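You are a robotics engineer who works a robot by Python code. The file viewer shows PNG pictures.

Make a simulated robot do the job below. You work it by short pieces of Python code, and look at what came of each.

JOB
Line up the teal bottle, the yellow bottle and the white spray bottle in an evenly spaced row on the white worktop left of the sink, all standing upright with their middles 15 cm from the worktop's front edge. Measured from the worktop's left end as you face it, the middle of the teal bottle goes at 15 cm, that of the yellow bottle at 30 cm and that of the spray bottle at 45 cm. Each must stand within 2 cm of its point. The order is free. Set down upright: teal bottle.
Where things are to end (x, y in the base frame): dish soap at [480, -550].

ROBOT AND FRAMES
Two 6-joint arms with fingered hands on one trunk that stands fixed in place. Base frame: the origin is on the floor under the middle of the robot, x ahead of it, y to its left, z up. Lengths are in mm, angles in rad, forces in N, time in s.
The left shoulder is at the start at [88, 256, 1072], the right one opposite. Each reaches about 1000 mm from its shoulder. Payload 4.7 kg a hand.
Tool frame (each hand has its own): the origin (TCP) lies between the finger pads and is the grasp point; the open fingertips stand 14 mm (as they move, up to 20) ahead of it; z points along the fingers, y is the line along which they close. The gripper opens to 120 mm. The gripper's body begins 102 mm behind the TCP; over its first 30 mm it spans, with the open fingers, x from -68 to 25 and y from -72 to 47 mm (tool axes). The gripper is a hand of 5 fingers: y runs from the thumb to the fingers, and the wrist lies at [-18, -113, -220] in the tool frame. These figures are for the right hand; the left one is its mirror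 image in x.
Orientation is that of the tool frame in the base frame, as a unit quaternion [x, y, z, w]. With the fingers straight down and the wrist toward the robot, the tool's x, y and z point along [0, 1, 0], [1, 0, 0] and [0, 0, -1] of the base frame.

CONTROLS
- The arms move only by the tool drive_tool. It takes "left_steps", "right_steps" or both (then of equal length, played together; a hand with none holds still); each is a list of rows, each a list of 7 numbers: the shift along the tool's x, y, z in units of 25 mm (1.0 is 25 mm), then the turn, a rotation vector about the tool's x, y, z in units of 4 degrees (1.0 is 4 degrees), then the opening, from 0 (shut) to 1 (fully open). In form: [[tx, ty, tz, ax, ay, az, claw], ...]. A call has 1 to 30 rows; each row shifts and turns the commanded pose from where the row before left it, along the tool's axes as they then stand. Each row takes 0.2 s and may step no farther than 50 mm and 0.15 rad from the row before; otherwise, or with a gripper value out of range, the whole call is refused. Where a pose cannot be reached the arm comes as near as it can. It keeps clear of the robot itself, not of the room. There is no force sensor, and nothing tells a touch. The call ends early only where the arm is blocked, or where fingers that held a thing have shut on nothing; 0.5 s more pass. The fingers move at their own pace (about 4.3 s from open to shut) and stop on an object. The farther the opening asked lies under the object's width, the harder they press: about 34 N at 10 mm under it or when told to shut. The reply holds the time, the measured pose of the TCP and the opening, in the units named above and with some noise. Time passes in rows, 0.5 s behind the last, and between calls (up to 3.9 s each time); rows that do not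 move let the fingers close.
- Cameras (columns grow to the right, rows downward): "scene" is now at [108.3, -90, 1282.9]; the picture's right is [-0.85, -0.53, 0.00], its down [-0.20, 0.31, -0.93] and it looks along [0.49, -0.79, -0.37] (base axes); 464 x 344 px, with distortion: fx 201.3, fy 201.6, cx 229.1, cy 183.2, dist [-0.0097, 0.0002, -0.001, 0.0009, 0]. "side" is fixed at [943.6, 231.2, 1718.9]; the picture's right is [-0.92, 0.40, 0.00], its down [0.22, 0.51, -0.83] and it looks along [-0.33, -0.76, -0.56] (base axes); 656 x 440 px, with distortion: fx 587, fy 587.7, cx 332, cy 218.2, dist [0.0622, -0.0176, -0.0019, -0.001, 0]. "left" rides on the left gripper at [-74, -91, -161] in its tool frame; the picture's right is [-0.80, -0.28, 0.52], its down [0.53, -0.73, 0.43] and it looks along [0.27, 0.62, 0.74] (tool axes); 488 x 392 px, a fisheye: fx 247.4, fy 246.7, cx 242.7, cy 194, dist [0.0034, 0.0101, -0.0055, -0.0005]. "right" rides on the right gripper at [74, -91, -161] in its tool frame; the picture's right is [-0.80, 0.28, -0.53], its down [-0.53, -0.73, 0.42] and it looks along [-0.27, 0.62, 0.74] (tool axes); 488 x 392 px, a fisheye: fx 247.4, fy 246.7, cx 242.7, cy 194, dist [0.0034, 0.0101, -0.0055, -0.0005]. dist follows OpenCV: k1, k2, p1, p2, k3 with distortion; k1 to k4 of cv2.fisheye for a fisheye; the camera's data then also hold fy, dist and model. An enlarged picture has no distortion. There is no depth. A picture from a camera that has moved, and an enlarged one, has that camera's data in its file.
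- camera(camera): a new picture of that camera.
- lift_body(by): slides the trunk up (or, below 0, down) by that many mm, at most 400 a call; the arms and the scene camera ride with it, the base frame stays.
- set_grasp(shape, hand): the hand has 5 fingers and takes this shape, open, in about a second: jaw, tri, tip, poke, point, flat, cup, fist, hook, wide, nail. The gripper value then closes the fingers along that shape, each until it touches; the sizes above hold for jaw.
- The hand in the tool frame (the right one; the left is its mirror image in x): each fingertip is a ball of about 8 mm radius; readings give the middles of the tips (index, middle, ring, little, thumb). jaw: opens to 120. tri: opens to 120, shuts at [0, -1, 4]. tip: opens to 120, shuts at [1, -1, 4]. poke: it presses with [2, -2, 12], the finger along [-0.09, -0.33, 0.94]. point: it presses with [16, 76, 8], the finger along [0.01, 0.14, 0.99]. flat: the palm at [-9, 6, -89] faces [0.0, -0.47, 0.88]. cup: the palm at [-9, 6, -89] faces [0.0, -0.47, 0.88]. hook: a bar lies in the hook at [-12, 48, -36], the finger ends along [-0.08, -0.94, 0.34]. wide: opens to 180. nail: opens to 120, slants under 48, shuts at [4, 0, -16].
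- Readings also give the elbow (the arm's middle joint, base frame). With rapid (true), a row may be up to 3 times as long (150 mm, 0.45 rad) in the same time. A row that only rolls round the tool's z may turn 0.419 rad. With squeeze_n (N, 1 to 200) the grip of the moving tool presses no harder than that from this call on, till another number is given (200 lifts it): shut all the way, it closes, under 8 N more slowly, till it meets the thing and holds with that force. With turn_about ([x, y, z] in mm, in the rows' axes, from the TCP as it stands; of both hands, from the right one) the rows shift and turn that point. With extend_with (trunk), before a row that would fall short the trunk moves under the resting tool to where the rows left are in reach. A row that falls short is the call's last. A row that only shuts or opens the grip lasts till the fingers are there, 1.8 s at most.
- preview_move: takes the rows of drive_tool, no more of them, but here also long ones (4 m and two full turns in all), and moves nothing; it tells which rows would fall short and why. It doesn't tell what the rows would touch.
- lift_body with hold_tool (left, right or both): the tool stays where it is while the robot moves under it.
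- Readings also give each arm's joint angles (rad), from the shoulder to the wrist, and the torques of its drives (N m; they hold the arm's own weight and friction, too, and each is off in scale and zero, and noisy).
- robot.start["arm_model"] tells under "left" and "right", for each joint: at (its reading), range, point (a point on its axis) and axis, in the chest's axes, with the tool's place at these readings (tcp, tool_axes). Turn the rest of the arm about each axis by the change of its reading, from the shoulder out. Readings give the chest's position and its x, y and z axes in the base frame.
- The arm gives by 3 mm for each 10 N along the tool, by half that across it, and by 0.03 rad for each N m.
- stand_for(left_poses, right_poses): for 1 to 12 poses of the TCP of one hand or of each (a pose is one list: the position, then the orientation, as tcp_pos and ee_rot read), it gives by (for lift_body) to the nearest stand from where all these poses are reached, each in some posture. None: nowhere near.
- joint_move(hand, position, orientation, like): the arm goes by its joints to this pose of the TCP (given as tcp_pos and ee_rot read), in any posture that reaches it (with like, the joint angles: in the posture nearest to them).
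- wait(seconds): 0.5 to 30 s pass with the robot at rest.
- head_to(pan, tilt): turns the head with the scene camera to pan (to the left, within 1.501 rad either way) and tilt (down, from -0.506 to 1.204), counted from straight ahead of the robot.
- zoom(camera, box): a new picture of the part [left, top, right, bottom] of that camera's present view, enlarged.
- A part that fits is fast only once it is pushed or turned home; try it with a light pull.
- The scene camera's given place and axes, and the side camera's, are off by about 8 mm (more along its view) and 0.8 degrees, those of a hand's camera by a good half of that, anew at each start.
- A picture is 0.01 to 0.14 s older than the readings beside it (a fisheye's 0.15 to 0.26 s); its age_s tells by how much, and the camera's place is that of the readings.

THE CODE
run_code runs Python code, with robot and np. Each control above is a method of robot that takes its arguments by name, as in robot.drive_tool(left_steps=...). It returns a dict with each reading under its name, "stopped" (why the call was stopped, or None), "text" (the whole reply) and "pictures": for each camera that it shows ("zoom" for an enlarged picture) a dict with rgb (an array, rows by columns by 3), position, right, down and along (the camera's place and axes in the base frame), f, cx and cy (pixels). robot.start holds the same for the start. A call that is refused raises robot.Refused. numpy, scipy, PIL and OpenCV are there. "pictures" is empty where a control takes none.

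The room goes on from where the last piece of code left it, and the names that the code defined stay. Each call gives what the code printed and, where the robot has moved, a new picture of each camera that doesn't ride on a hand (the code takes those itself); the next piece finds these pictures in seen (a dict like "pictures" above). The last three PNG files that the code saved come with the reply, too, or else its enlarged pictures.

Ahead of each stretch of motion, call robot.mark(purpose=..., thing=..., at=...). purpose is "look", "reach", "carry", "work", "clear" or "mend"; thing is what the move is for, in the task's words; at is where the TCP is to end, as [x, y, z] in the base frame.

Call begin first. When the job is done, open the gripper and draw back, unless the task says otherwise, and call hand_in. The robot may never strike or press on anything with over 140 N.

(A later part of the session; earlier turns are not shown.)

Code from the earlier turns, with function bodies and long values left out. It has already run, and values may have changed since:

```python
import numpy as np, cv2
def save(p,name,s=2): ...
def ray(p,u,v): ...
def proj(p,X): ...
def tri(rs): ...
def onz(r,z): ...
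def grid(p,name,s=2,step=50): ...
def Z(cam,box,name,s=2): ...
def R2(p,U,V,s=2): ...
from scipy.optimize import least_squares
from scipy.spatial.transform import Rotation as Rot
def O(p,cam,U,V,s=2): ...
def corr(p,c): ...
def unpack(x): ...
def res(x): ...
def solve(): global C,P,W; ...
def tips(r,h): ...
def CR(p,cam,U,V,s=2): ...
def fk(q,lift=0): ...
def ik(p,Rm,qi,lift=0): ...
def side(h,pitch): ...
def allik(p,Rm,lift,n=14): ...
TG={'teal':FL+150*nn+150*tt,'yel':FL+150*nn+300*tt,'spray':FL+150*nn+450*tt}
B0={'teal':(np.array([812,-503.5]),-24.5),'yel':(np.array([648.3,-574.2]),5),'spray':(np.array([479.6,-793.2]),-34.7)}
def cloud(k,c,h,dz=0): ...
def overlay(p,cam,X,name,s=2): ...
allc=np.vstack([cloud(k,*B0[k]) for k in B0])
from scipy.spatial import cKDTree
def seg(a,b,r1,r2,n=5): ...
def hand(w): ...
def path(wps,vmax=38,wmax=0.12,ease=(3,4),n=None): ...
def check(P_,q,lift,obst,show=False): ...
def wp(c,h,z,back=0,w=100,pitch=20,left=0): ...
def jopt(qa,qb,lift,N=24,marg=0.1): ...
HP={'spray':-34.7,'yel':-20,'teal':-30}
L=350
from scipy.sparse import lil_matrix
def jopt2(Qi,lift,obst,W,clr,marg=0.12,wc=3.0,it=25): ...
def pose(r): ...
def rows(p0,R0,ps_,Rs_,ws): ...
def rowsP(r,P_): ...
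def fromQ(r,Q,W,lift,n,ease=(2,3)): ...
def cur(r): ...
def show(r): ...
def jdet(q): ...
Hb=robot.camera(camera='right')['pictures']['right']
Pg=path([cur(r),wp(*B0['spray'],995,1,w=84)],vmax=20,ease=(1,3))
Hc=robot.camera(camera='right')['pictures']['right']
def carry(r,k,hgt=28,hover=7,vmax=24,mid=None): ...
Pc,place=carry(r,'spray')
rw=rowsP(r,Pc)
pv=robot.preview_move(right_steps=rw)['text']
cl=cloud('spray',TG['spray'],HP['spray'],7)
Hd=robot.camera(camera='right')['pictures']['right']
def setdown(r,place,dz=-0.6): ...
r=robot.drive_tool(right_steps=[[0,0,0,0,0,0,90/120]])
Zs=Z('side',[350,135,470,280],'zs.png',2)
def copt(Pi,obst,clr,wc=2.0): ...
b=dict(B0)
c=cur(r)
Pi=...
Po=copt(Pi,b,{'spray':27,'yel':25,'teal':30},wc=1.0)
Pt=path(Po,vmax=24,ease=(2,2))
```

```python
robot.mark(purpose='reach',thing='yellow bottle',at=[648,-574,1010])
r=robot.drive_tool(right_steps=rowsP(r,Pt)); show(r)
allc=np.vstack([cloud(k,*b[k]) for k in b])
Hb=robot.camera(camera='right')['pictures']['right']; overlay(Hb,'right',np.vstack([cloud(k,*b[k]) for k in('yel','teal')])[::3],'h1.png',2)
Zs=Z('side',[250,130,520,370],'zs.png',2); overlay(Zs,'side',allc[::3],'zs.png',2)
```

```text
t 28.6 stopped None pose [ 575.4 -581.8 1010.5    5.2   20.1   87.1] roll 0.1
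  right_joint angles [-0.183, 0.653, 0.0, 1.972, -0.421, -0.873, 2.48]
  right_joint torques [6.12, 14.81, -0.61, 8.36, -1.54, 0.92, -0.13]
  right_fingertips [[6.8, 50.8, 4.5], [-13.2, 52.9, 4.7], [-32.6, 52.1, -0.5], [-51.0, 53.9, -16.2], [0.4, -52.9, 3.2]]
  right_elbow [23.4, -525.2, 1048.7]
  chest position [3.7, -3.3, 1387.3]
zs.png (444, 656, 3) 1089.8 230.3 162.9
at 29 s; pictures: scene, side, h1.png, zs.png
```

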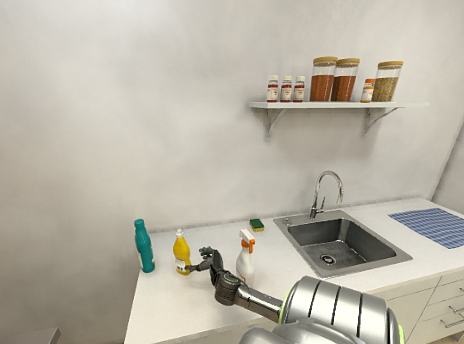

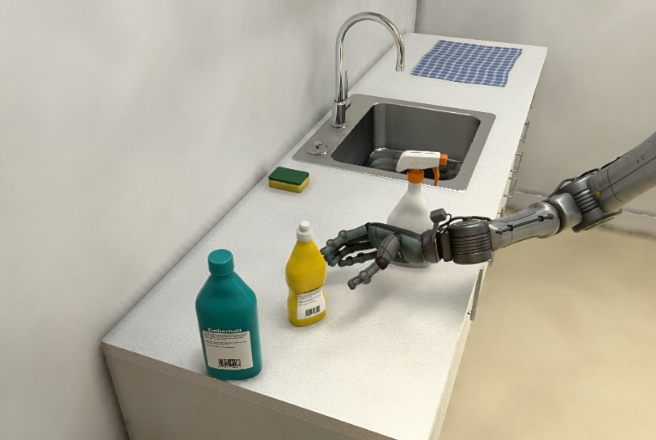

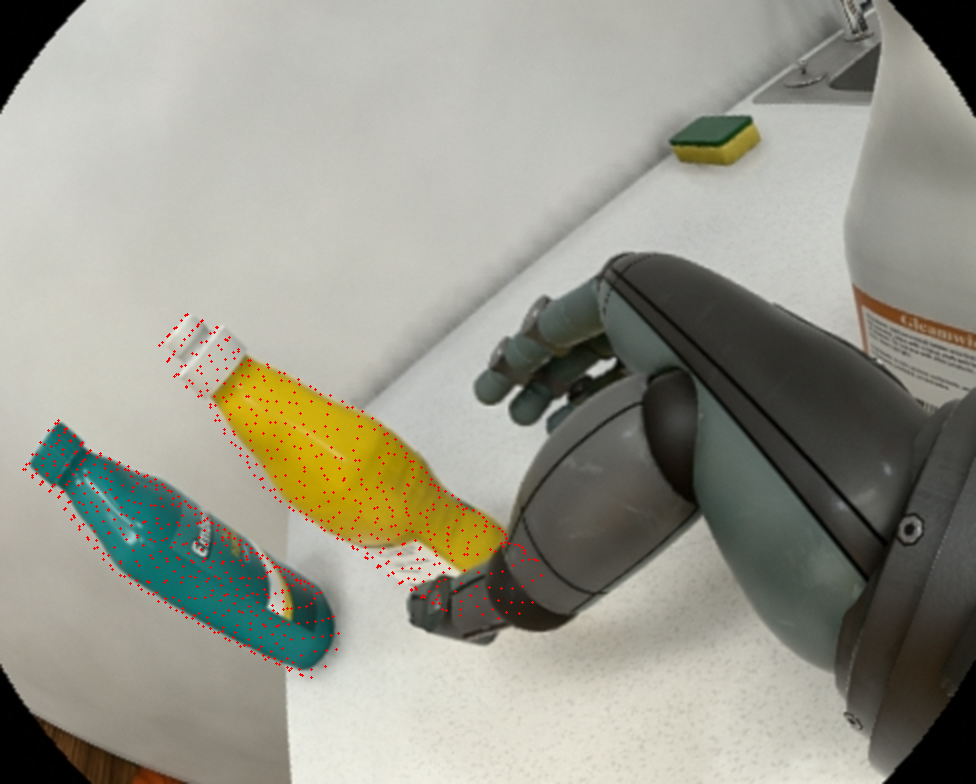

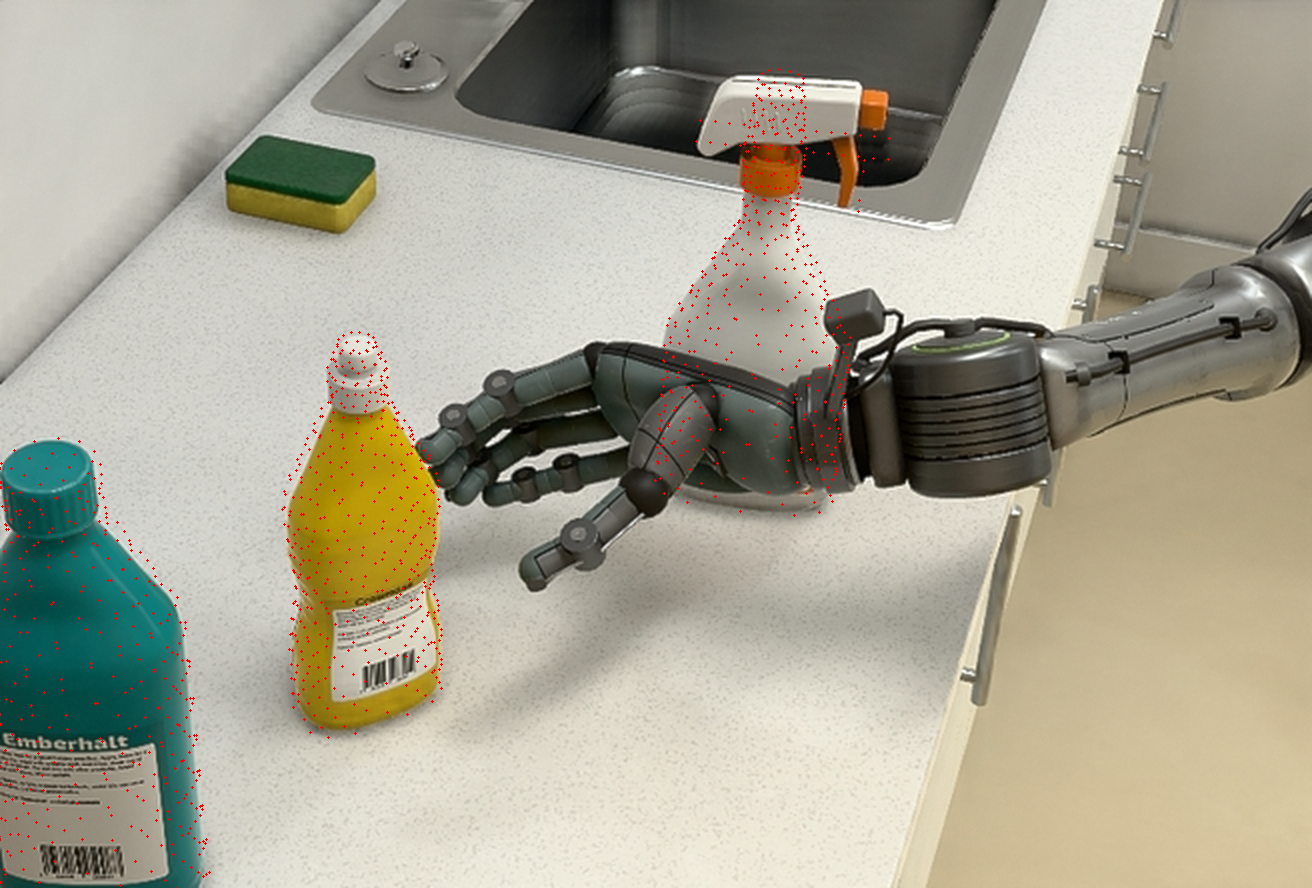

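```python
Pg=path([cur(r),wp(*B0['yel'],1008,1,w=74)],vmax=20,ease=(1,3))
rw=rowsP(r,Pg)+[[0,0,0,0,0,0,0.0]]
pv=robot.preview_move(right_steps=rw)['text']; print(pv); assert 'every row' in pv
robot.mark(purpose='reach',thing='yellow bottle',at=[647,-574,1008])
r=robot.drive_tool(right_steps=rw,squeeze_n=25); show(r)
Hc=robot.camera(camera='right')['pictures']['right']; overlay(Hc,'right',cloud('yel',*b['yel'])[::3],'h1.png',2)
Zs=Z('side',[260,210,360,335],'zs.png',2)
Pc,place=carry(r,'yel',mid=[555,-551,-6])
check([[*w[:5],42] for w in Pc],np.array(r['right_joint angles']),L,{k:b[k] for k in('spray','teal')},True)
rw=rowsP(r,Pc); pv=robot.preview_move(right_steps=rw)['text']; print(pv)
```

```text
every row is in reach
right fingertips at the last pose, as now bent (base frame): [[659.0, -623.0, 1012.0], [652.0, -624.0, 993.0], [641.0, -625.0, 976.0], [620.0, -629.0, 964.0], [647.0, -520.0, 1005.0]]
t 32.8 stopped None pose [ 647.4 -573.4 1007.8    4.8   19.8   39.6] roll 0.1
  right_joint angles [-0.012, 0.581, 0.0, 1.822, -0.417, -0.857, 2.395]
  right_joint torques [12.3, 13.96, -0.6, 9.54, -1.54, 1.18, 0.04]
  right_fingertips [[7.5, 29.7, 4.8], [-12.3, 27.7, 4.2], [-33.4, 28.0, 0.1], [-51.6, 25.0, -13.8], [-0.3, -30.5, 3.3]]
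  right_elbow [99.1, -501.3, 1030.8]
  chest position [5.6, -3.7, 1386.5]
zs.png (444, 656, 3) 2088.8 406.0 29.1
Traceback (most recent call last):
  File "code21", line 10, in <module>
    check([[*w[:5],42] for w in Pc],np.array(r['right_joint angles']),L,{k:b[k] for k in('spray','teal')},True)
    ~~~~~^^^^^^^^^^^^^^^^^^^^^^^^^^^^^^^^^^^^^^^^^^^^^^^^^^^^^^^^^^^^^^^^^^^^^^^^^^^^^^^^^^^^^^^^^^^^^^^^^^^^^^
  File "code9", line 35, in check
    if show: print(w.round(),q.round(2),round(e,1),J[3].round(),{k:round(v) for k,v in c.items()})
                   ^^^^^^^
AttributeError: 'list' object has no attribute 'round'. Did you mean: 'count'?
at 33 s; pictures: scene, side, h1.png, zs.png
```

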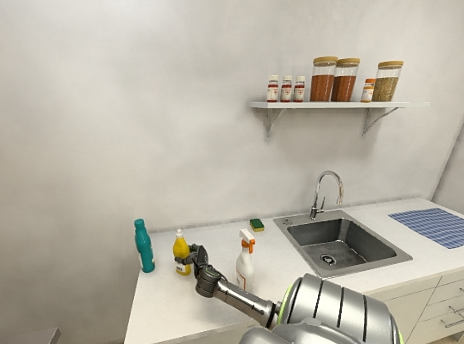

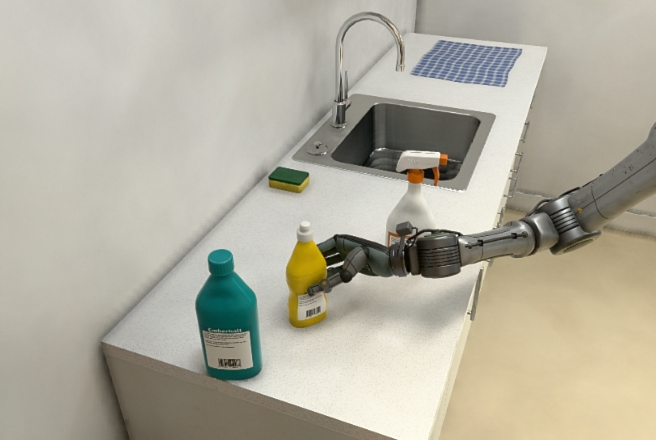

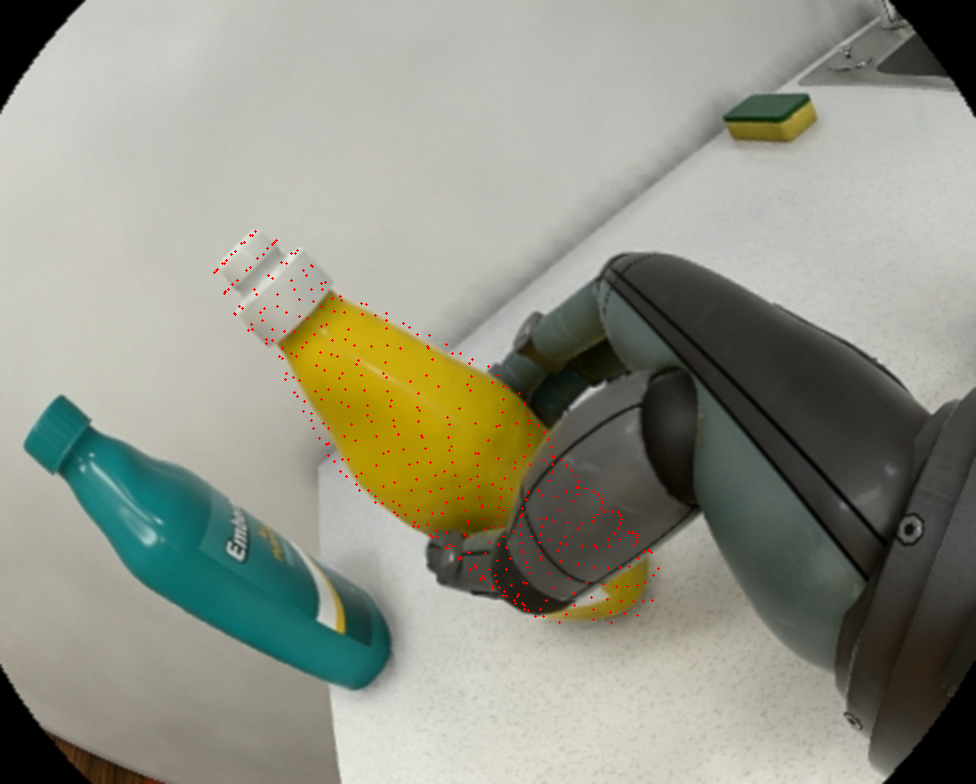

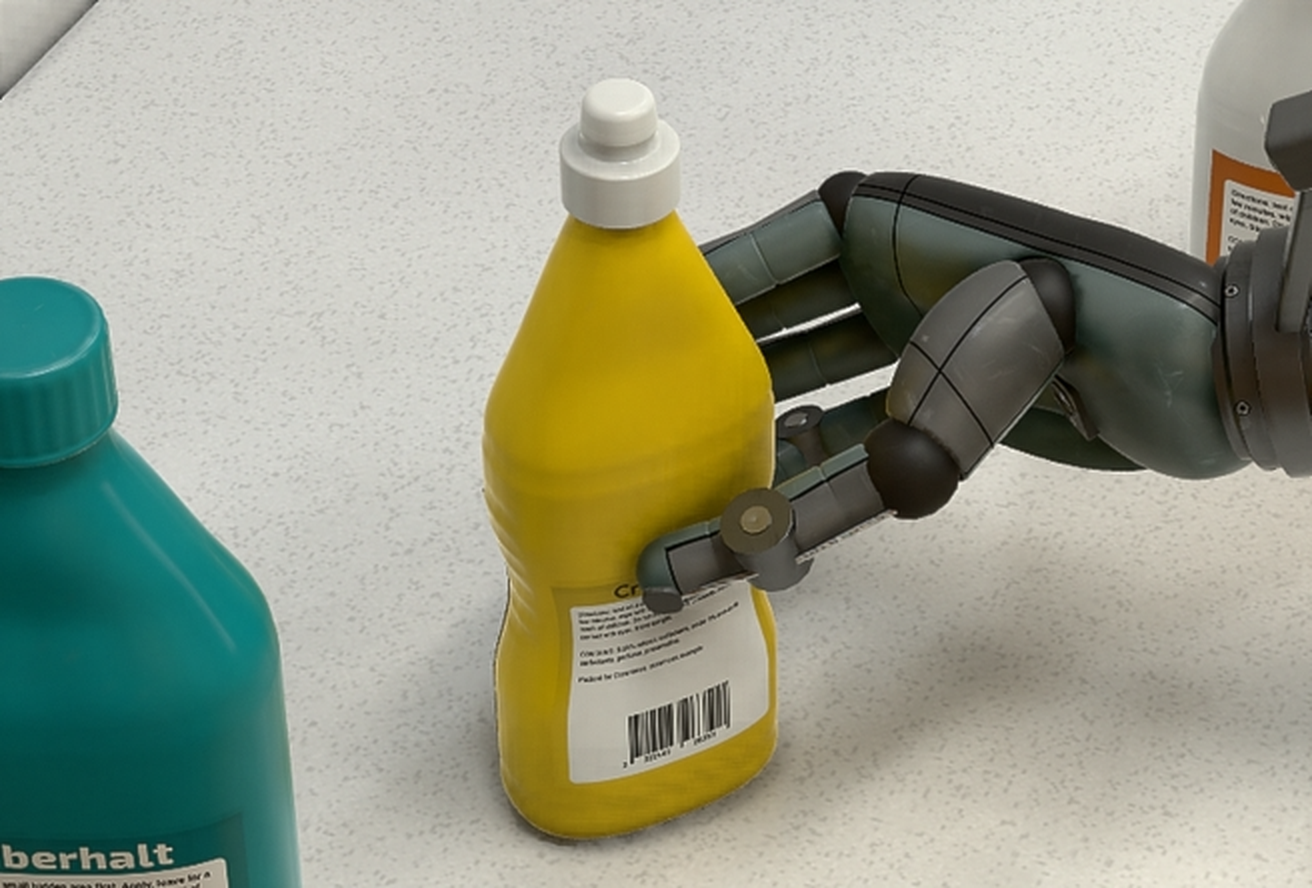

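```python
HP['yel']=-22.5; HP['teal']=-24.5
Pc,place=carry(r,'yel',mid=[560,-555,-8])
Pk=Pc.copy(); Pk[:,5]=42
check(Pk,np.array(r['right_joint angles']),L,{k:b[k] for k in('spray','teal')})
ts=cKDTree(cloud('spray',*b['spray'])); H=hand(42)
assert min((ts.query(H[:,:3]@side(*w[3:5]).T+w[:3])[0]-H[:,3]).min() for w in Pk)>25
rw=rowsP(r,Pc); pv=robot.preview_move(right_steps=rw)['text']; print(pv); assert 'every row' in pv
robot.mark(purpose='carry',thing='yellow bottle',at=[float(round(x)) for x in place[:3]])
r=robot.drive_tool(right_steps=rw); show(r); print(np.round(place,1))
cl=cloud('yel',TG['yel'],HP['yel'],7)
Hd=robot.camera(camera='right')['pictures']['right']; overlay(Hd,'right',cl[::3],'h1.png',2)
Zs=Z('side',[330,180,460,325],'zs.png',2); overlay(Zs,'side',cl[::3],'zs.png',2)
```

```text
n 12 err 0.0 {'spray': 44, 'teal': 113, 'top': 54} qmin [-0.2   0.29  0.    1.81 -0.85 -1.36  2.38] qmax [-0.    0.61  0.    2.17 -0.38 -0.86  2.45] dq 0.09
every row is in reach
right fingertips at the last pose, as now bent (base frame): [[475.0, -578.0, 1019.0], [469.0, -573.0, 1000.0], [459.0, -569.0, 983.0], [442.0, -559.0, 971.0], [494.0, -521.0, 1013.0]]
t 35.7 stopped None pose [ 479.3 -546.1 1015.1  -22.5   20.    39.1] roll 0.0
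  right_joint angles [-0.204, 0.283, 0.0, 2.18, -0.855, -1.335, 2.436]
  right_joint torques [6.32, 8.4, -0.48, 11.01, -2.96, 1.66, 0.2]
  right_fingertips [[7.5, 29.7, 4.8], [-12.3, 27.7, 4.2], [-32.6, 27.7, 1.2], [-51.6, 25.0, -13.8], [-0.3, -30.5, 3.3]]
  right_elbow [9.5, -385.4, 980.0]
  chest position [5.2, -3.3, 1386.5]
[ 479.6 -548.1 1007.8  -22.7   19.8    0. ]
zs.png (444, 656, 3) 1799.6 135.3 116.9
at 36 s; pictures: scene, side, h1.png, zs.png
```

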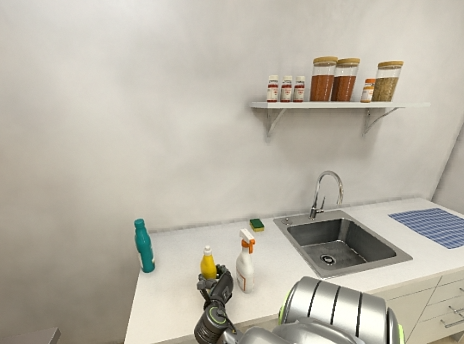

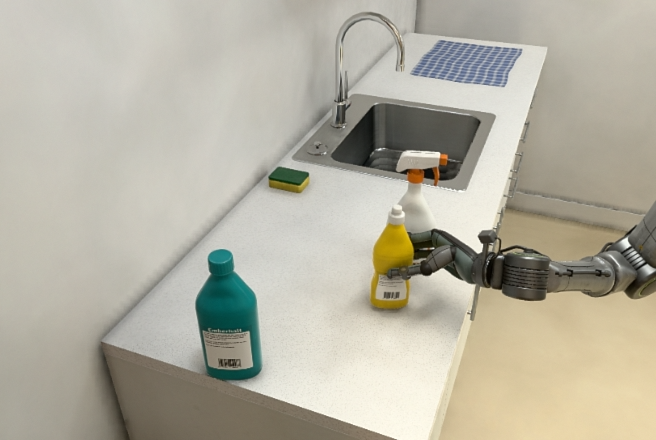

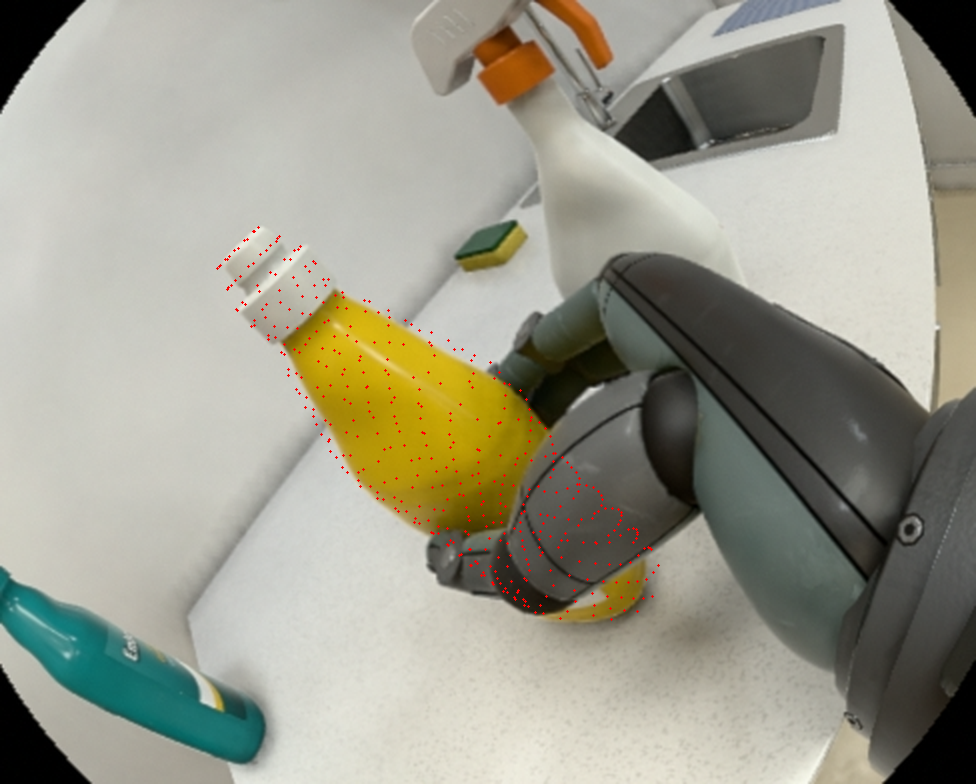

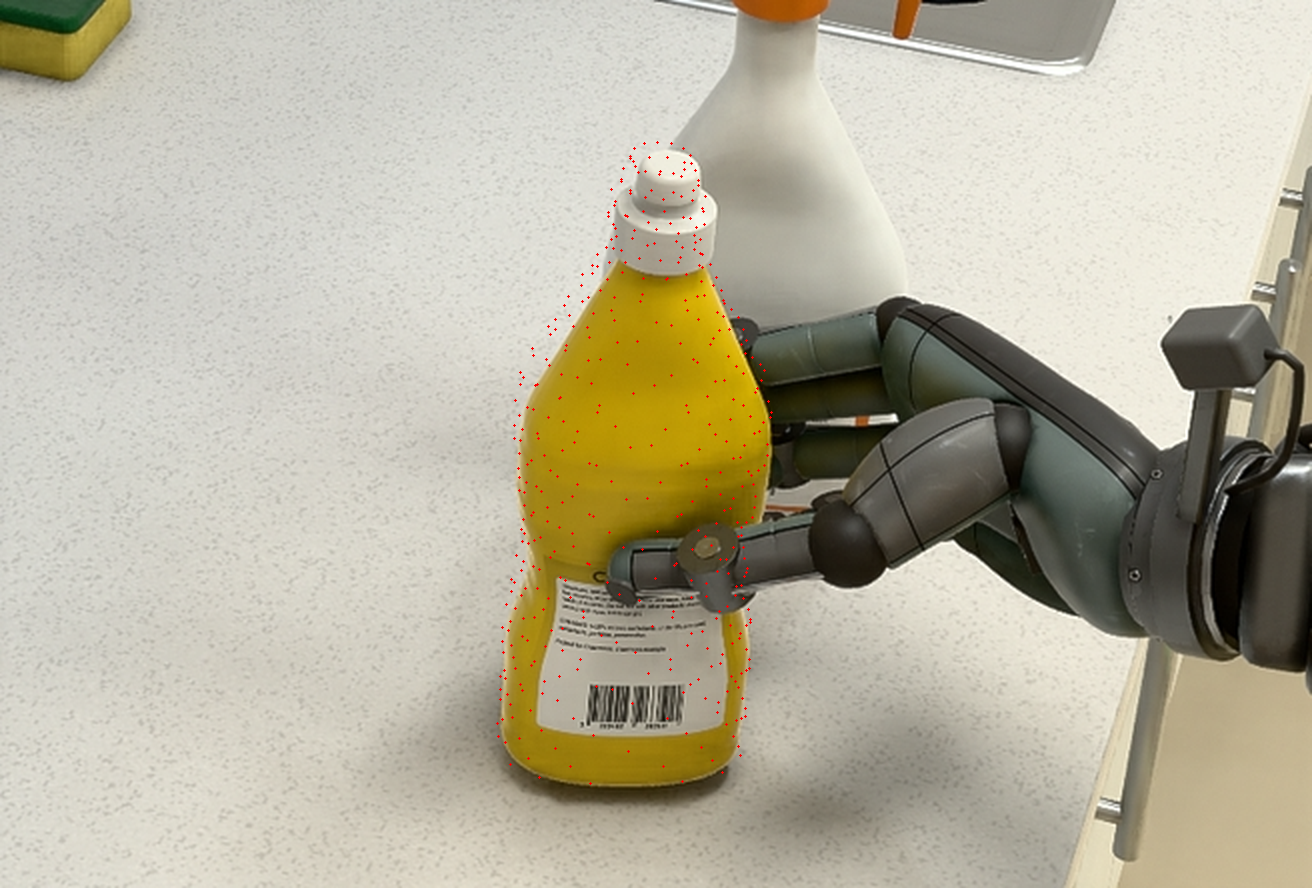

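```python
place[0]+=.7; place[1]-=.7
robot.mark(purpose='carry',thing='yellow bottle',at=[float(round(x)) for x in place[:3]])
r=robot.drive_tool(right_steps=setdown(r,place)); show(r)
assert r['stopped'] is None and abs(cur(r)[2]-place[2])<2.5
robot.mark(purpose='clear',thing='yellow bottle',at=[float(round(x)) for x in place[:3]])
r=robot.drive_tool(right_steps=[[0,0,0,0,0,0,78/120]]); show(r)
b['yel']=(TG['yel'],HP['yel'])
Zs=Z('side',[330,180,460,325],'zs.png',2); overlay(Zs,'side',cloud('yel',*b['yel'])[::3],'zs.png',2)
c=cur(r); c[5]=78
Pi=np.vstack([c,path([c,wp(*b['yel'],1011,72,w=78),[435,-460,1018,-22,20,78],[510,-435,1028,-22,20,80],[620,-440,1036,-23,20,90],wp(*B0['teal'],1040,85,w=98)],20,ease=(0,0))])
Po=copt(Pi,b,{'spray':27,'yel':27,'teal':25},wc=1.0)
Pt=path(Po,vmax=25,ease=(2,2))
q=check(Pt,np.array(r['right_joint angles']),L,b,True)
print(robot.preview_move(right_steps=rowsP(r,Pt))['text'])
```

```text
t 36.4 stopped None pose [ 481.  -549.  1007.3  -22.5   19.9   39.1] roll -0.0
  right_joint angles [-0.208, 0.281, 0.0, 2.159, -0.86, -1.318, 2.456]
  right_joint torques [5.71, 7.93, -0.57, 10.56, -2.61, 1.32, 0.12]
  right_fingertips [[7.5, 29.7, 4.8], [-12.3, 27.7, 4.2], [-31.9, 26.4, 1.1], [-51.6, 25.0, -13.8], [-0.3, -30.5, 3.3]]
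  right_elbow [8.1, -381.7, 980.4]
  chest position [5.2, -3.4, 1386.6]
t 38.9 stopped None pose [ 480.8 -549.  1006.2  -22.5   20.    76.8] roll 0.0
  right_joint angles [-0.208, 0.283, 0.0, 2.154, -0.859, -1.316, 2.459]
  right_joint torques [4.78, 7.58, -0.69, 9.27, -1.88, 0.88, -0.12]
  right_fingertips [[7.2, 48.1, 5.6], [-13.2, 47.6, 5.1], [-31.8, 48.0, 1.0], [-51.7, 50.5, -13.9], [-0.5, -48.3, 3.4]]
  right_elbow [10.7, -384.1, 977.7]
  chest position [4.1, -2.9, 1387.6]
zs.png (444, 656, 3) 1799.6 135.3 116.9
[ 473. -546. 1007.  -23.   20.   78.] [-0.22  0.28  0.    2.15 -0.87 -1.32  2.46] 0.0 [   5. -381.  981.] {'teal': 258, 'yel': 15, 'spray': 35, 'top': 46}
[ 458. -539. 1008.  -24.   20.   78.] [-0.24  0.24  0.    2.19 -0.9  -1.32  2.45] 0.0 [  -7. -367.  979.] {'teal': 273, 'yel': 15, 'spray': 34, 'top': 47}
[ 438. -525. 1009.  -25.   20.   78.] [-0.28  0.17  0.    2.23 -0.95 -1.31  2.43] 0.0 [ -21. -337.  976.] {'teal': 292, 'yel': 18, 'spray': 41, 'top': 49}
[ 428. -503. 1012.  -26.   20.   78.] [-0.29  0.08  0.    2.26 -1.03 -1.28  2.39] 0.0 [ -25. -295.  972.] {'teal': 303, 'yel': 20, 'spray': 62, 'top': 52}
[ 430. -479. 1016.  -27.   20.   78.] [-0.28 -0.03  0.    2.26 -1.1  -1.25  2.34] 0.0 [ -16. -251.  969.] {'teal': 303, 'yel': 23, 'spray': 87, 'top': 55}
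[ 445. -459. 1020.  -28.   20.   78.] [-0.24 -0.1   0.    2.25 -1.16 -1.23  2.31] 0.0 [   3. -221.  968.] {'teal': 293, 'yel': 20, 'spray': 110, 'top': 59}
[ 466. -447. 1024.  -28.   20.   79.] [-0.19 -0.13  0.    2.21 -1.19 -1.24  2.3 ] 0.0 [  26. -209.  966.] {'teal': 275, 'yel': 20, 'spray': 126, 'top': 63}
[ 490. -442. 1027.  -28.   20.   80.] [-0.13 -0.13  0.    2.17 -1.2  -1.26  2.29] 0.0 [  51. -212.  964.] {'teal': 255, 'yel': 24, 'spray': 139, 'top': 66}
[ 514. -441. 1030.  -27.   20.   81.] [-0.07 -0.11  0.    2.13 -1.19 -1.29  2.29] 0.0 [  75. -221.  963.] {'teal': 232, 'yel': 30, 'spray': 150, 'top': 69}
[ 539. -442. 1032.  -27.   20.   83.] [-0.01 -0.08  0.    2.08 -1.18 -1.32  2.3 ] 0.0 [  99. -233.  963.] {'teal': 209, 'yel': 30, 'spray': 161, 'top': 71}
[ 563. -444. 1033.  -27.   20.   86.] [ 0.05 -0.04  0.    2.02 -1.16 -1.34  2.31] 0.0 [ 123. -246.  964.] {'teal': 186, 'yel': 33, 'spray': 172, 'top': 73}
[ 588. -447. 1035.  -27.   20.   88.] [ 0.1  -0.01  0.    1.97 -1.14 -1.36  2.33] 0.0 [ 146. -258.  967.] {'teal': 163, 'yel': 39, 'spray': 184, 'top': 74}
[ 612. -450. 1036.  -26.   20.   90.] [ 0.15  0.02  0.    1.91 -1.12 -1.38  2.34] 0.0 [ 168. -270.  971.] {'teal': 140, 'yel': 47, 'spray': 196, 'top': 75}
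[ 637. -454. 1037.  -26.   20.   92.] [ 0.2   0.04  0.    1.85 -1.1  -1.39  2.37] 0.0 [ 190. -280.  977.] {'teal': 118, 'yel': 60, 'spray': 209, 'top': 76}
[ 661. -457. 1038.  -26.   20.   94.] [ 0.25  0.07  0.    1.78 -1.08 -1.39  2.39] 0.0 [ 211. -290.  984.] {'teal': 96, 'yel': 77, 'spray': 224, 'top': 77}
[ 686. -461. 1039.  -25.   20.   95.] [ 0.3   0.1   0.    1.71 -1.06 -1.39  2.41] 0.0 [ 232. -298.  992.] {'teal': 76, 'yel': 95, 'spray': 239, 'top': 78}
[ 710. -465. 1040.  -25.   20.   97.] [ 0.35  0.12  0.    1.63 -1.04 -1.38  2.44] 0.0 [ 253. -305. 1001.] {'teal': 58, 'yel': 114, 'spray': 250, 'top': 79}
[ 727. -467. 1040.  -25.   20.   98.] [ 0.39  0.13  0.    1.58 -1.03 -1.37  2.46] 0.0 [ 267. -308. 1008.] {'teal': 48, 'yel': 123, 'spray': 244, 'top': 79}
[ 735. -468. 1040.  -24.   20.   98.] [ 0.4   0.14  0.    1.55 -1.02 -1.36  2.47] 0.0 [ 274. -310. 1012.] {'teal': 42, 'yel': 128, 'spray': 241, 'top': 79}
n 19 err 0.0 {'teal': 42, 'yel': 15, 'spray': 34, 'top': 46} qmin [-0.29 -0.13  0.    1.55 -1.2  -1.39  2.29] qmax [ 0.4   0.28  0.    2.26 -0.87 -1.23  2.47] dq 0.1
every row is in reach
right fingertips at the last pose, as now bent (base frame): [[721.0, -517.0, 1046.0], [715.0, -514.0, 1027.0], [706.0, -510.0, 1011.0], [686.0, -503.0, 998.0], [757.0, -428.0, 1040.0]]
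at 39 s; pictures: scene, side, zs.png
```

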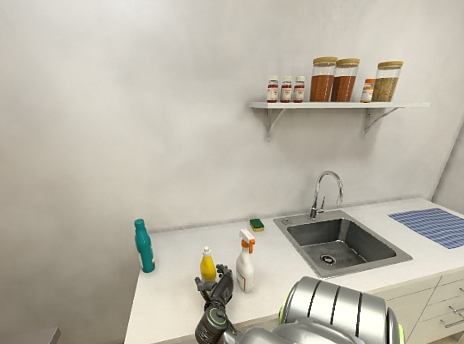

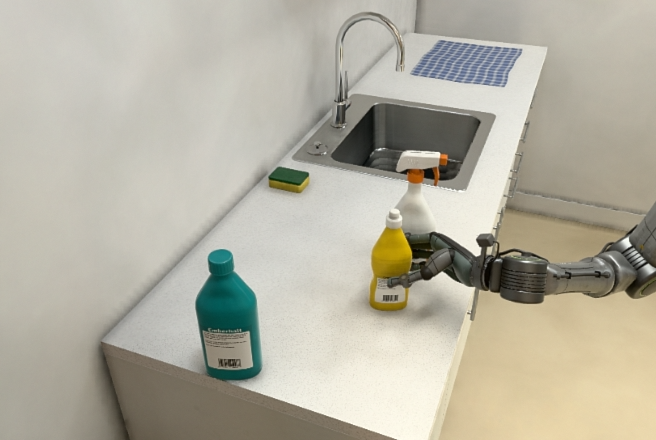

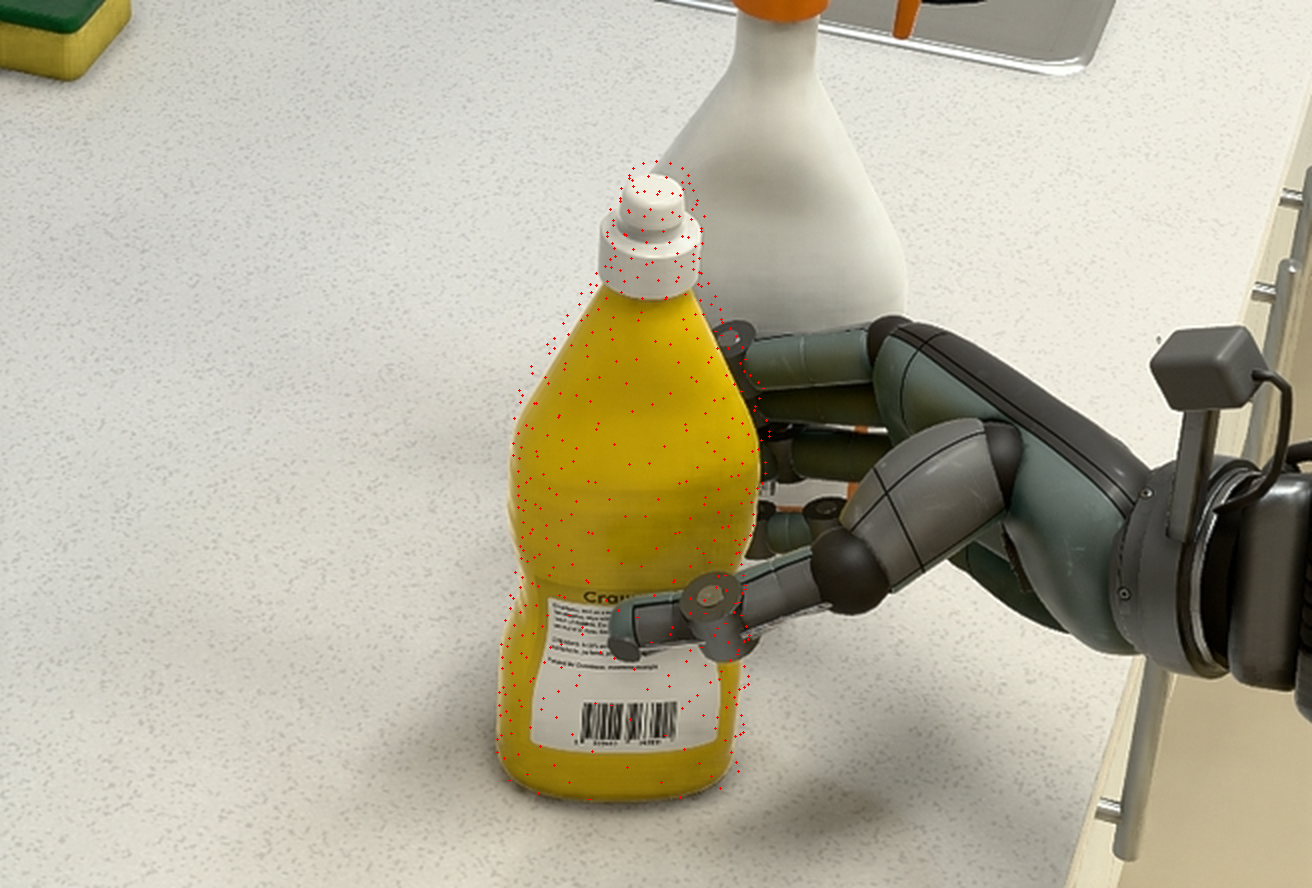

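```python
Pt2=path([c,[428,-527,1009,-22,20,78],[417,-495,1014,-20,20,78],[432,-462,1020,-18,20,78],[475,-441,1027,-18,20,78],[545,-436,1033,-20,20,83],[630,-446,1037,-23,20,91],wp(*B0['teal'],1040,85,w=98)],vmax=25,ease=(2,2))
q=check(Pt2,np.array(r['right_joint angles']),L,b,True)
print(robot.preview_move(right_steps=rowsP(r,Pt2))['text'])
```

```text
[ 471. -548. 1006.  -23.   20.   78.] [-0.23  0.29  0.    2.16 -0.86 -1.31  2.47] 0.0 [   1. -385.  983.] {'teal': 261, 'yel': 12, 'spray': 32, 'top': 46}
[ 452. -543. 1007.  -22.   20.   78.] [-0.27  0.27  0.    2.2  -0.87 -1.3   2.46] 0.0 [ -18. -377.  984.] {'teal': 279, 'yel': 12, 'spray': 26, 'top': 46}
[ 433. -532. 1008.  -22.   20.   78.] [-0.32  0.23  0.    2.24 -0.89 -1.27  2.45] 0.0 [ -39. -359.  984.] {'teal': 299, 'yel': 24, 'spray': 30, 'top': 48}
[ 421. -514. 1011.  -21.   20.   78.] [-0.35  0.16  0.    2.28 -0.92 -1.23  2.41] 0.0 [ -53. -331.  983.] {'teal': 313, 'yel': 25, 'spray': 45, 'top': 50}
[ 418. -489. 1015.  -20.   20.   78.] [-0.37  0.08  0.    2.31 -0.95 -1.17  2.34] 0.0 [ -59. -295.  980.] {'teal': 320, 'yel': 26, 'spray': 68, 'top': 54}
[ 429. -466. 1019.  -18.   20.   78.] [-0.35  0.    0.    2.32 -0.97 -1.12  2.28] 0.0 [ -49. -263.  976.] {'teal': 315, 'yel': 22, 'spray': 90, 'top': 58}
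[ 446. -452. 1023.  -18.   20.   78.] [-0.31 -0.05  0.    2.31 -1.   -1.11  2.24] 0.0 [ -29. -242.  972.] {'teal': 302, 'yel': 19, 'spray': 108, 'top': 62}
[ 470. -442. 1026.  -18.   20.   78.] [-0.25 -0.07  0.    2.27 -1.02 -1.12  2.21] 0.0 [  -2. -234.  967.] {'teal': 282, 'yel': 22, 'spray': 124, 'top': 66}
[ 493. -439. 1029.  -18.   20.   79.] [-0.19 -0.07  0.    2.24 -1.03 -1.16  2.21] 0.0 [  24. -237.  964.] {'teal': 260, 'yel': 26, 'spray': 137, 'top': 68}
[ 518. -437. 1031.  -19.   20.   81.] [-0.12 -0.06  0.    2.19 -1.05 -1.19  2.22] 0.0 [  52. -240.  961.] {'teal': 238, 'yel': 26, 'spray': 150, 'top': 70}
[ 542. -436. 1033.  -20.   20.   83.] [-0.05 -0.05  0.    2.13 -1.07 -1.23  2.23] 0.0 [  80. -245.  961.] {'teal': 215, 'yel': 29, 'spray': 164, 'top': 72}
[ 567. -437. 1034.  -21.   20.   85.] [ 0.01 -0.03  0.    2.07 -1.08 -1.26  2.26] 0.0 [ 107. -253.  962.] {'teal': 192, 'yel': 36, 'spray': 177, 'top': 74}
[ 591. -440. 1035.  -22.   20.   87.] [ 0.07 -0.01  0.    2.   -1.08 -1.3   2.28] 0.0 [ 134. -262.  965.] {'teal': 168, 'yel': 43, 'spray': 189, 'top': 75}
[ 615. -444. 1036.  -23.   20.   90.] [ 0.13  0.02  0.    1.94 -1.08 -1.33  2.31] 0.0 [ 160. -271.  969.] {'teal': 144, 'yel': 52, 'spray': 201, 'top': 76}
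[ 639. -447. 1037.  -23.   20.   92.] [ 0.19  0.04  0.    1.87 -1.07 -1.35  2.34] 0.0 [ 184. -280.  975.] {'teal': 122, 'yel': 65, 'spray': 214, 'top': 77}
[ 663. -452. 1038.  -24.   20.   94.] [ 0.24  0.07  0.    1.79 -1.06 -1.36  2.37] 0.0 [ 207. -288.  982.] {'teal': 100, 'yel': 81, 'spray': 228, 'top': 77}
[ 687. -457. 1039.  -24.   20.   95.] [ 0.3   0.09  0.    1.72 -1.05 -1.37  2.4 ] 0.0 [ 230. -296.  991.] {'teal': 79, 'yel': 98, 'spray': 242, 'top': 78}
[ 711. -462. 1039.  -24.   20.   97.] [ 0.35  0.11  0.    1.64 -1.04 -1.37  2.44] 0.0 [ 252. -303. 1001.] {'teal': 60, 'yel': 115, 'spray': 251, 'top': 79}
[ 727. -466. 1040.  -24.   20.   98.] [ 0.39  0.13  0.    1.58 -1.03 -1.37  2.46] 0.0 [ 267. -308. 1008.] {'teal': 48, 'yel': 124, 'spray': 245, 'top': 79}
[ 735. -468. 1040.  -25.   20.   98.] [ 0.4   0.14  0.    1.55 -1.02 -1.36  2.47] 0.0 [ 274. -310. 1012.] {'teal': 42, 'yel': 128, 'spray': 241, 'top': 79}
n 20 err 0.0 {'teal': 42, 'yel': 12, 'spray': 26, 'top': 46} qmin [-0.37 -0.07  0.    1.55 -1.08 -1.37  2.21] qmax [ 0.4   0.29  0.    2.32 -0.86 -1.11  2.47] dq 0.08
every row is in reach
right fingertips at the last pose, as now bent (base frame): [[721.0, -517.0, 1046.0], [715.0, -514.0, 1027.0], [706.0, -510.0, 1011.0], [687.0, -503.0, 998.0], [758.0, -428.0, 1040.0]]
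at 39 s; pictures: scene, side
```

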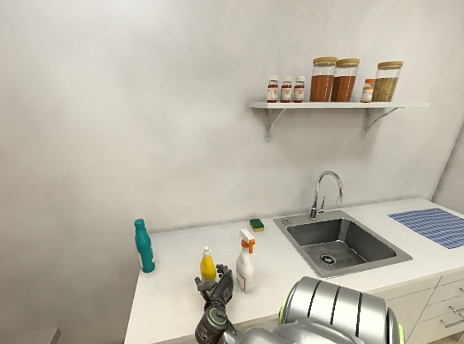

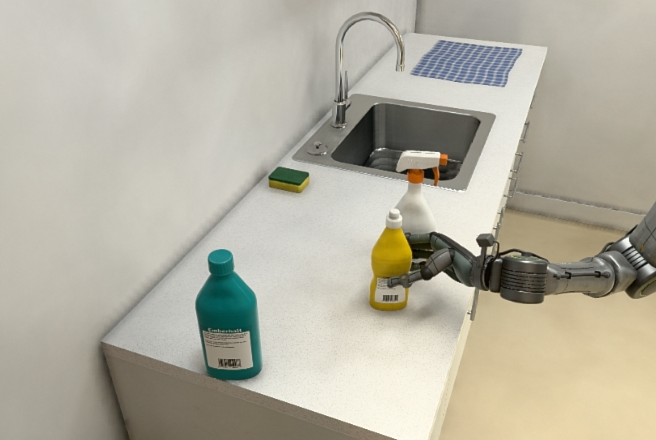

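```python
Pt2[0,1]+=2; Pt2[1,1]+=4; Pt2[2,1]+=2
robot.mark(purpose='reach',thing='teal bottle',at=[811,-503,1040])
r=robot.drive_tool(right_steps=rowsP(r,Pt2)); show(r)
allc=np.vstack([cloud(k,*b[k]) for k in b])
Hb=robot.camera(camera='right')['pictures']['right']; overlay(Hb,'right',cloud('teal',*b['teal'])[::3],'h1.png',2)
Zs=Z('side',[170,130,520,390],'zs.png',2); overlay(Zs,'side',allc[::3],'zs.png',2)
```

```text
t 43.6 stopped None pose [ 733.8 -470.9 1042.6  -24.8   19.2   95.9] roll -0.4
  right_joint angles [0.396, 0.134, 0.0, 1.578, -1.03, -1.368, 2.471]
  right_joint torques [20.58, 5.21, -0.73, 9.01, -1.97, 0.82, -0.08]
  right_fingertips [[7.3, 57.4, 4.7], [-13.1, 56.9, 4.9], [-33.4, 58.3, -0.4], [-50.4, 58.4, -17.3], [-0.8, -58.3, 2.7]]
  right_elbow [271.4, -309.8, 1011.2]
  chest position [5.9, -0.7, 1387.6]
zs.png (444, 656, 3) 1006.1 305.7 150.6
at 44 s; pictures: scene, side, h1.png, zs.png
```

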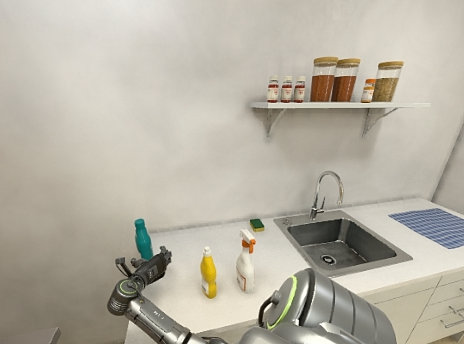

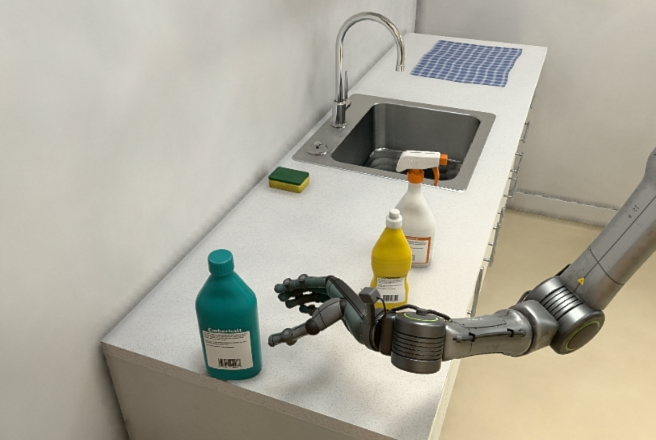

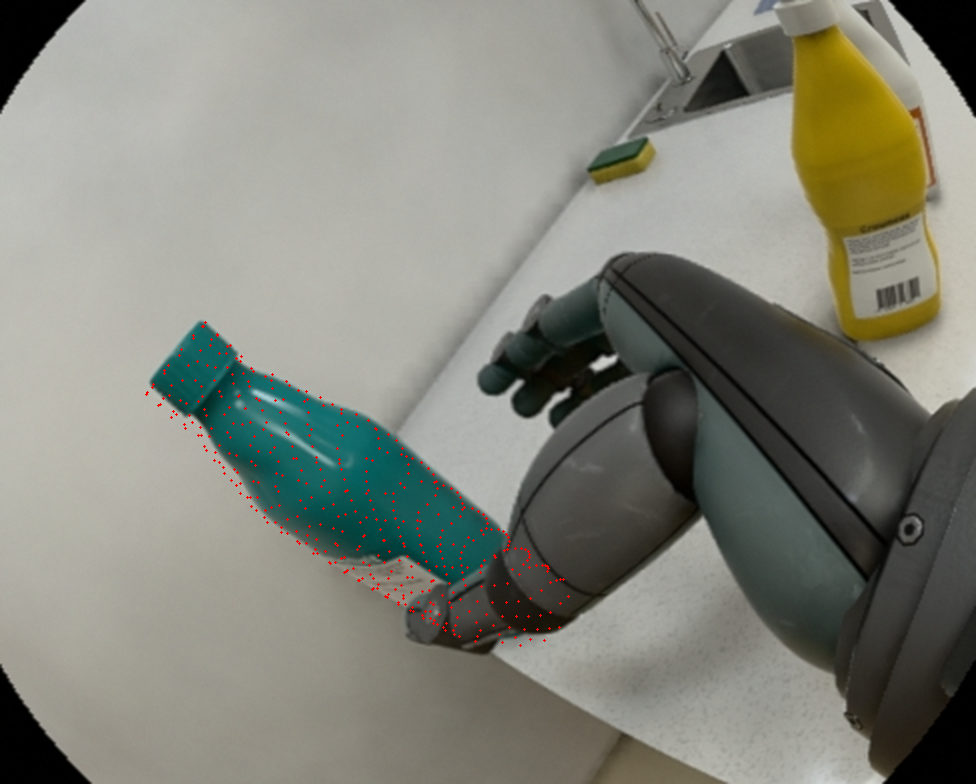

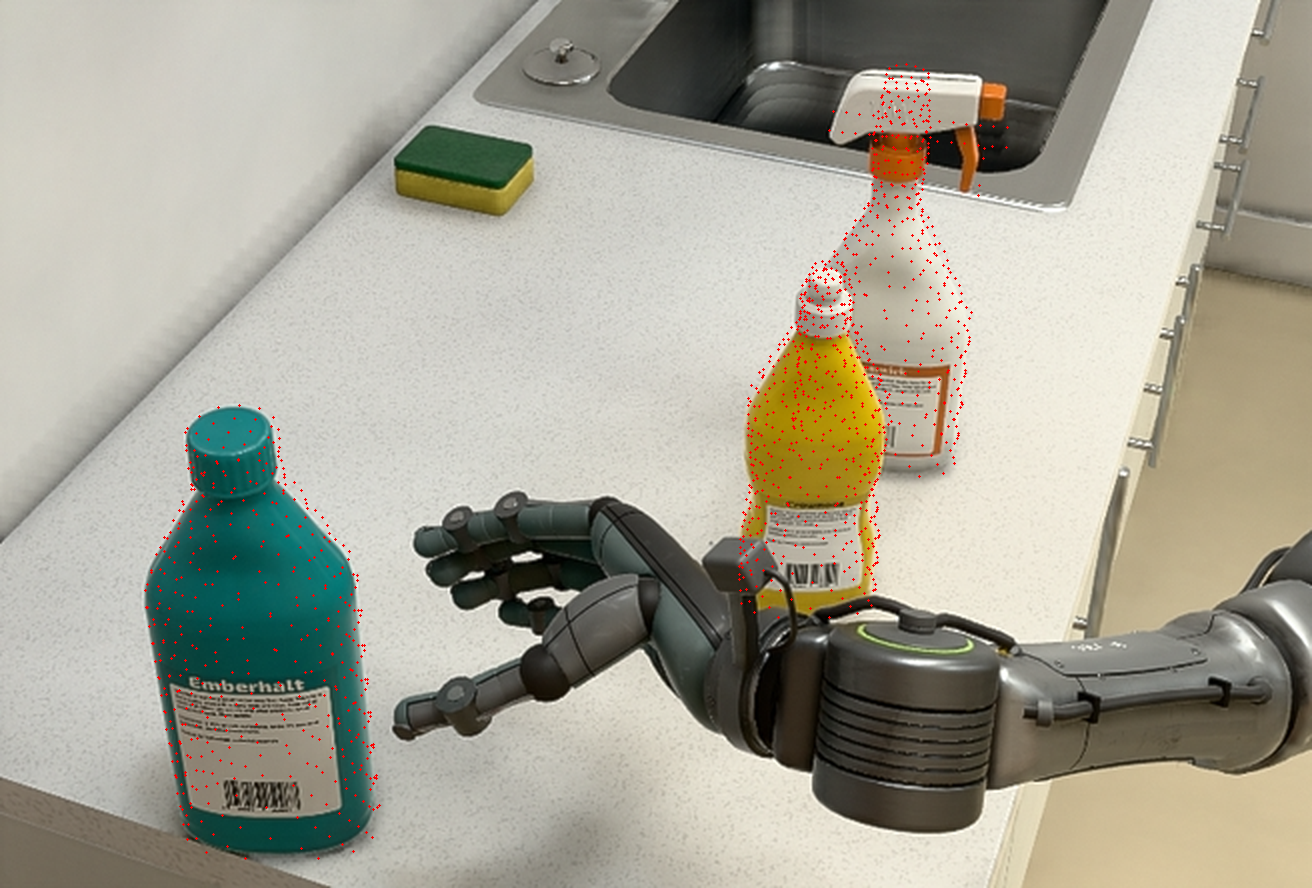

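```python
B0['teal']=(np.array([811.8,-504.3]),-24.5)
Pg=path([cur(r),wp(*B0['teal'],1037,1.5,w=90,pitch=18.5)],vmax=19,ease=(1,3))
rw=rowsP(r,Pg)+[[0,0,0,0,0,0,0.0]]
pv=robot.preview_move(right_steps=rw)['text']; print(pv); assert 'every row' in pv
robot.mark(purpose='reach',thing='teal bottle',at=[810,-504,1037])
r=robot.drive_tool(right_steps=rw,squeeze_n=33); show(r)
Hc=robot.camera(camera='right')['pictures']['right']; overlay(Hc,'right',cloud('teal',*B0['teal'])[::3],'h1.png',2)
Zs=Z('side',[170,240,290,390],'zs.png',2)
Pc,place=carry(r,'teal',hgt=30)
Pk=Pc.copy(); Pk[:,5]=56
check(Pk,np.array(r['right_joint angles']),L,{k:b[k] for k in('spray','yel')})
rw=rowsP(r,Pc); pv=robot.preview_move(right_steps=rw)['text']; print(pv)
```

```text
every row is in reach
right fingertips at the last pose, as now bent (base frame): [[794.0, -558.0, 1040.0], [788.0, -555.0, 1022.0], [778.0, -552.0, 1004.0], [757.0, -542.0, 993.0], [838.0, -451.0, 1033.0]]
t 47.5 stopped None pose [ 811.1 -504.5 1035.4  -24.6   18.8   51.1] roll 0.3
  right_joint angles [0.559, 0.218, 0.0, 1.253, -0.99, -1.279, 2.615]
  right_joint torques [24.37, 7.43, -0.52, 9.66, -1.7, 0.82, -0.02]
  right_fingertips [[7.2, 37.5, 2.9], [-13.1, 36.9, 4.6], [-32.5, 35.9, 0.7], [-51.0, 33.0, -13.9], [0.3, -35.0, 3.4]]
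  right_elbow [333.8, -335.1, 1055.5]
  chest position [6.5, -1.9, 1387.4]
zs.png (444, 656, 3) 1746.2 629.6 -64.7
n 15 err 0.0 {'spray': 191, 'yel': 46, 'top': 81} qmin [ 0.08 -0.02  0.    1.24 -1.13 -1.4   2.28] qmax [ 0.57  0.23  0.    2.   -0.96 -1.28  2.62] dq 0.1
every row is in reach
right fingertips at the last pose, as now bent (base frame): [[576.0, -479.0, 1047.0], [571.0, -477.0, 1028.0], [561.0, -471.0, 1011.0], [545.0, -460.0, 998.0], [603.0, -411.0, 1041.0]]
at 47 s; pictures: scene, side, h1.png, zs.png
```

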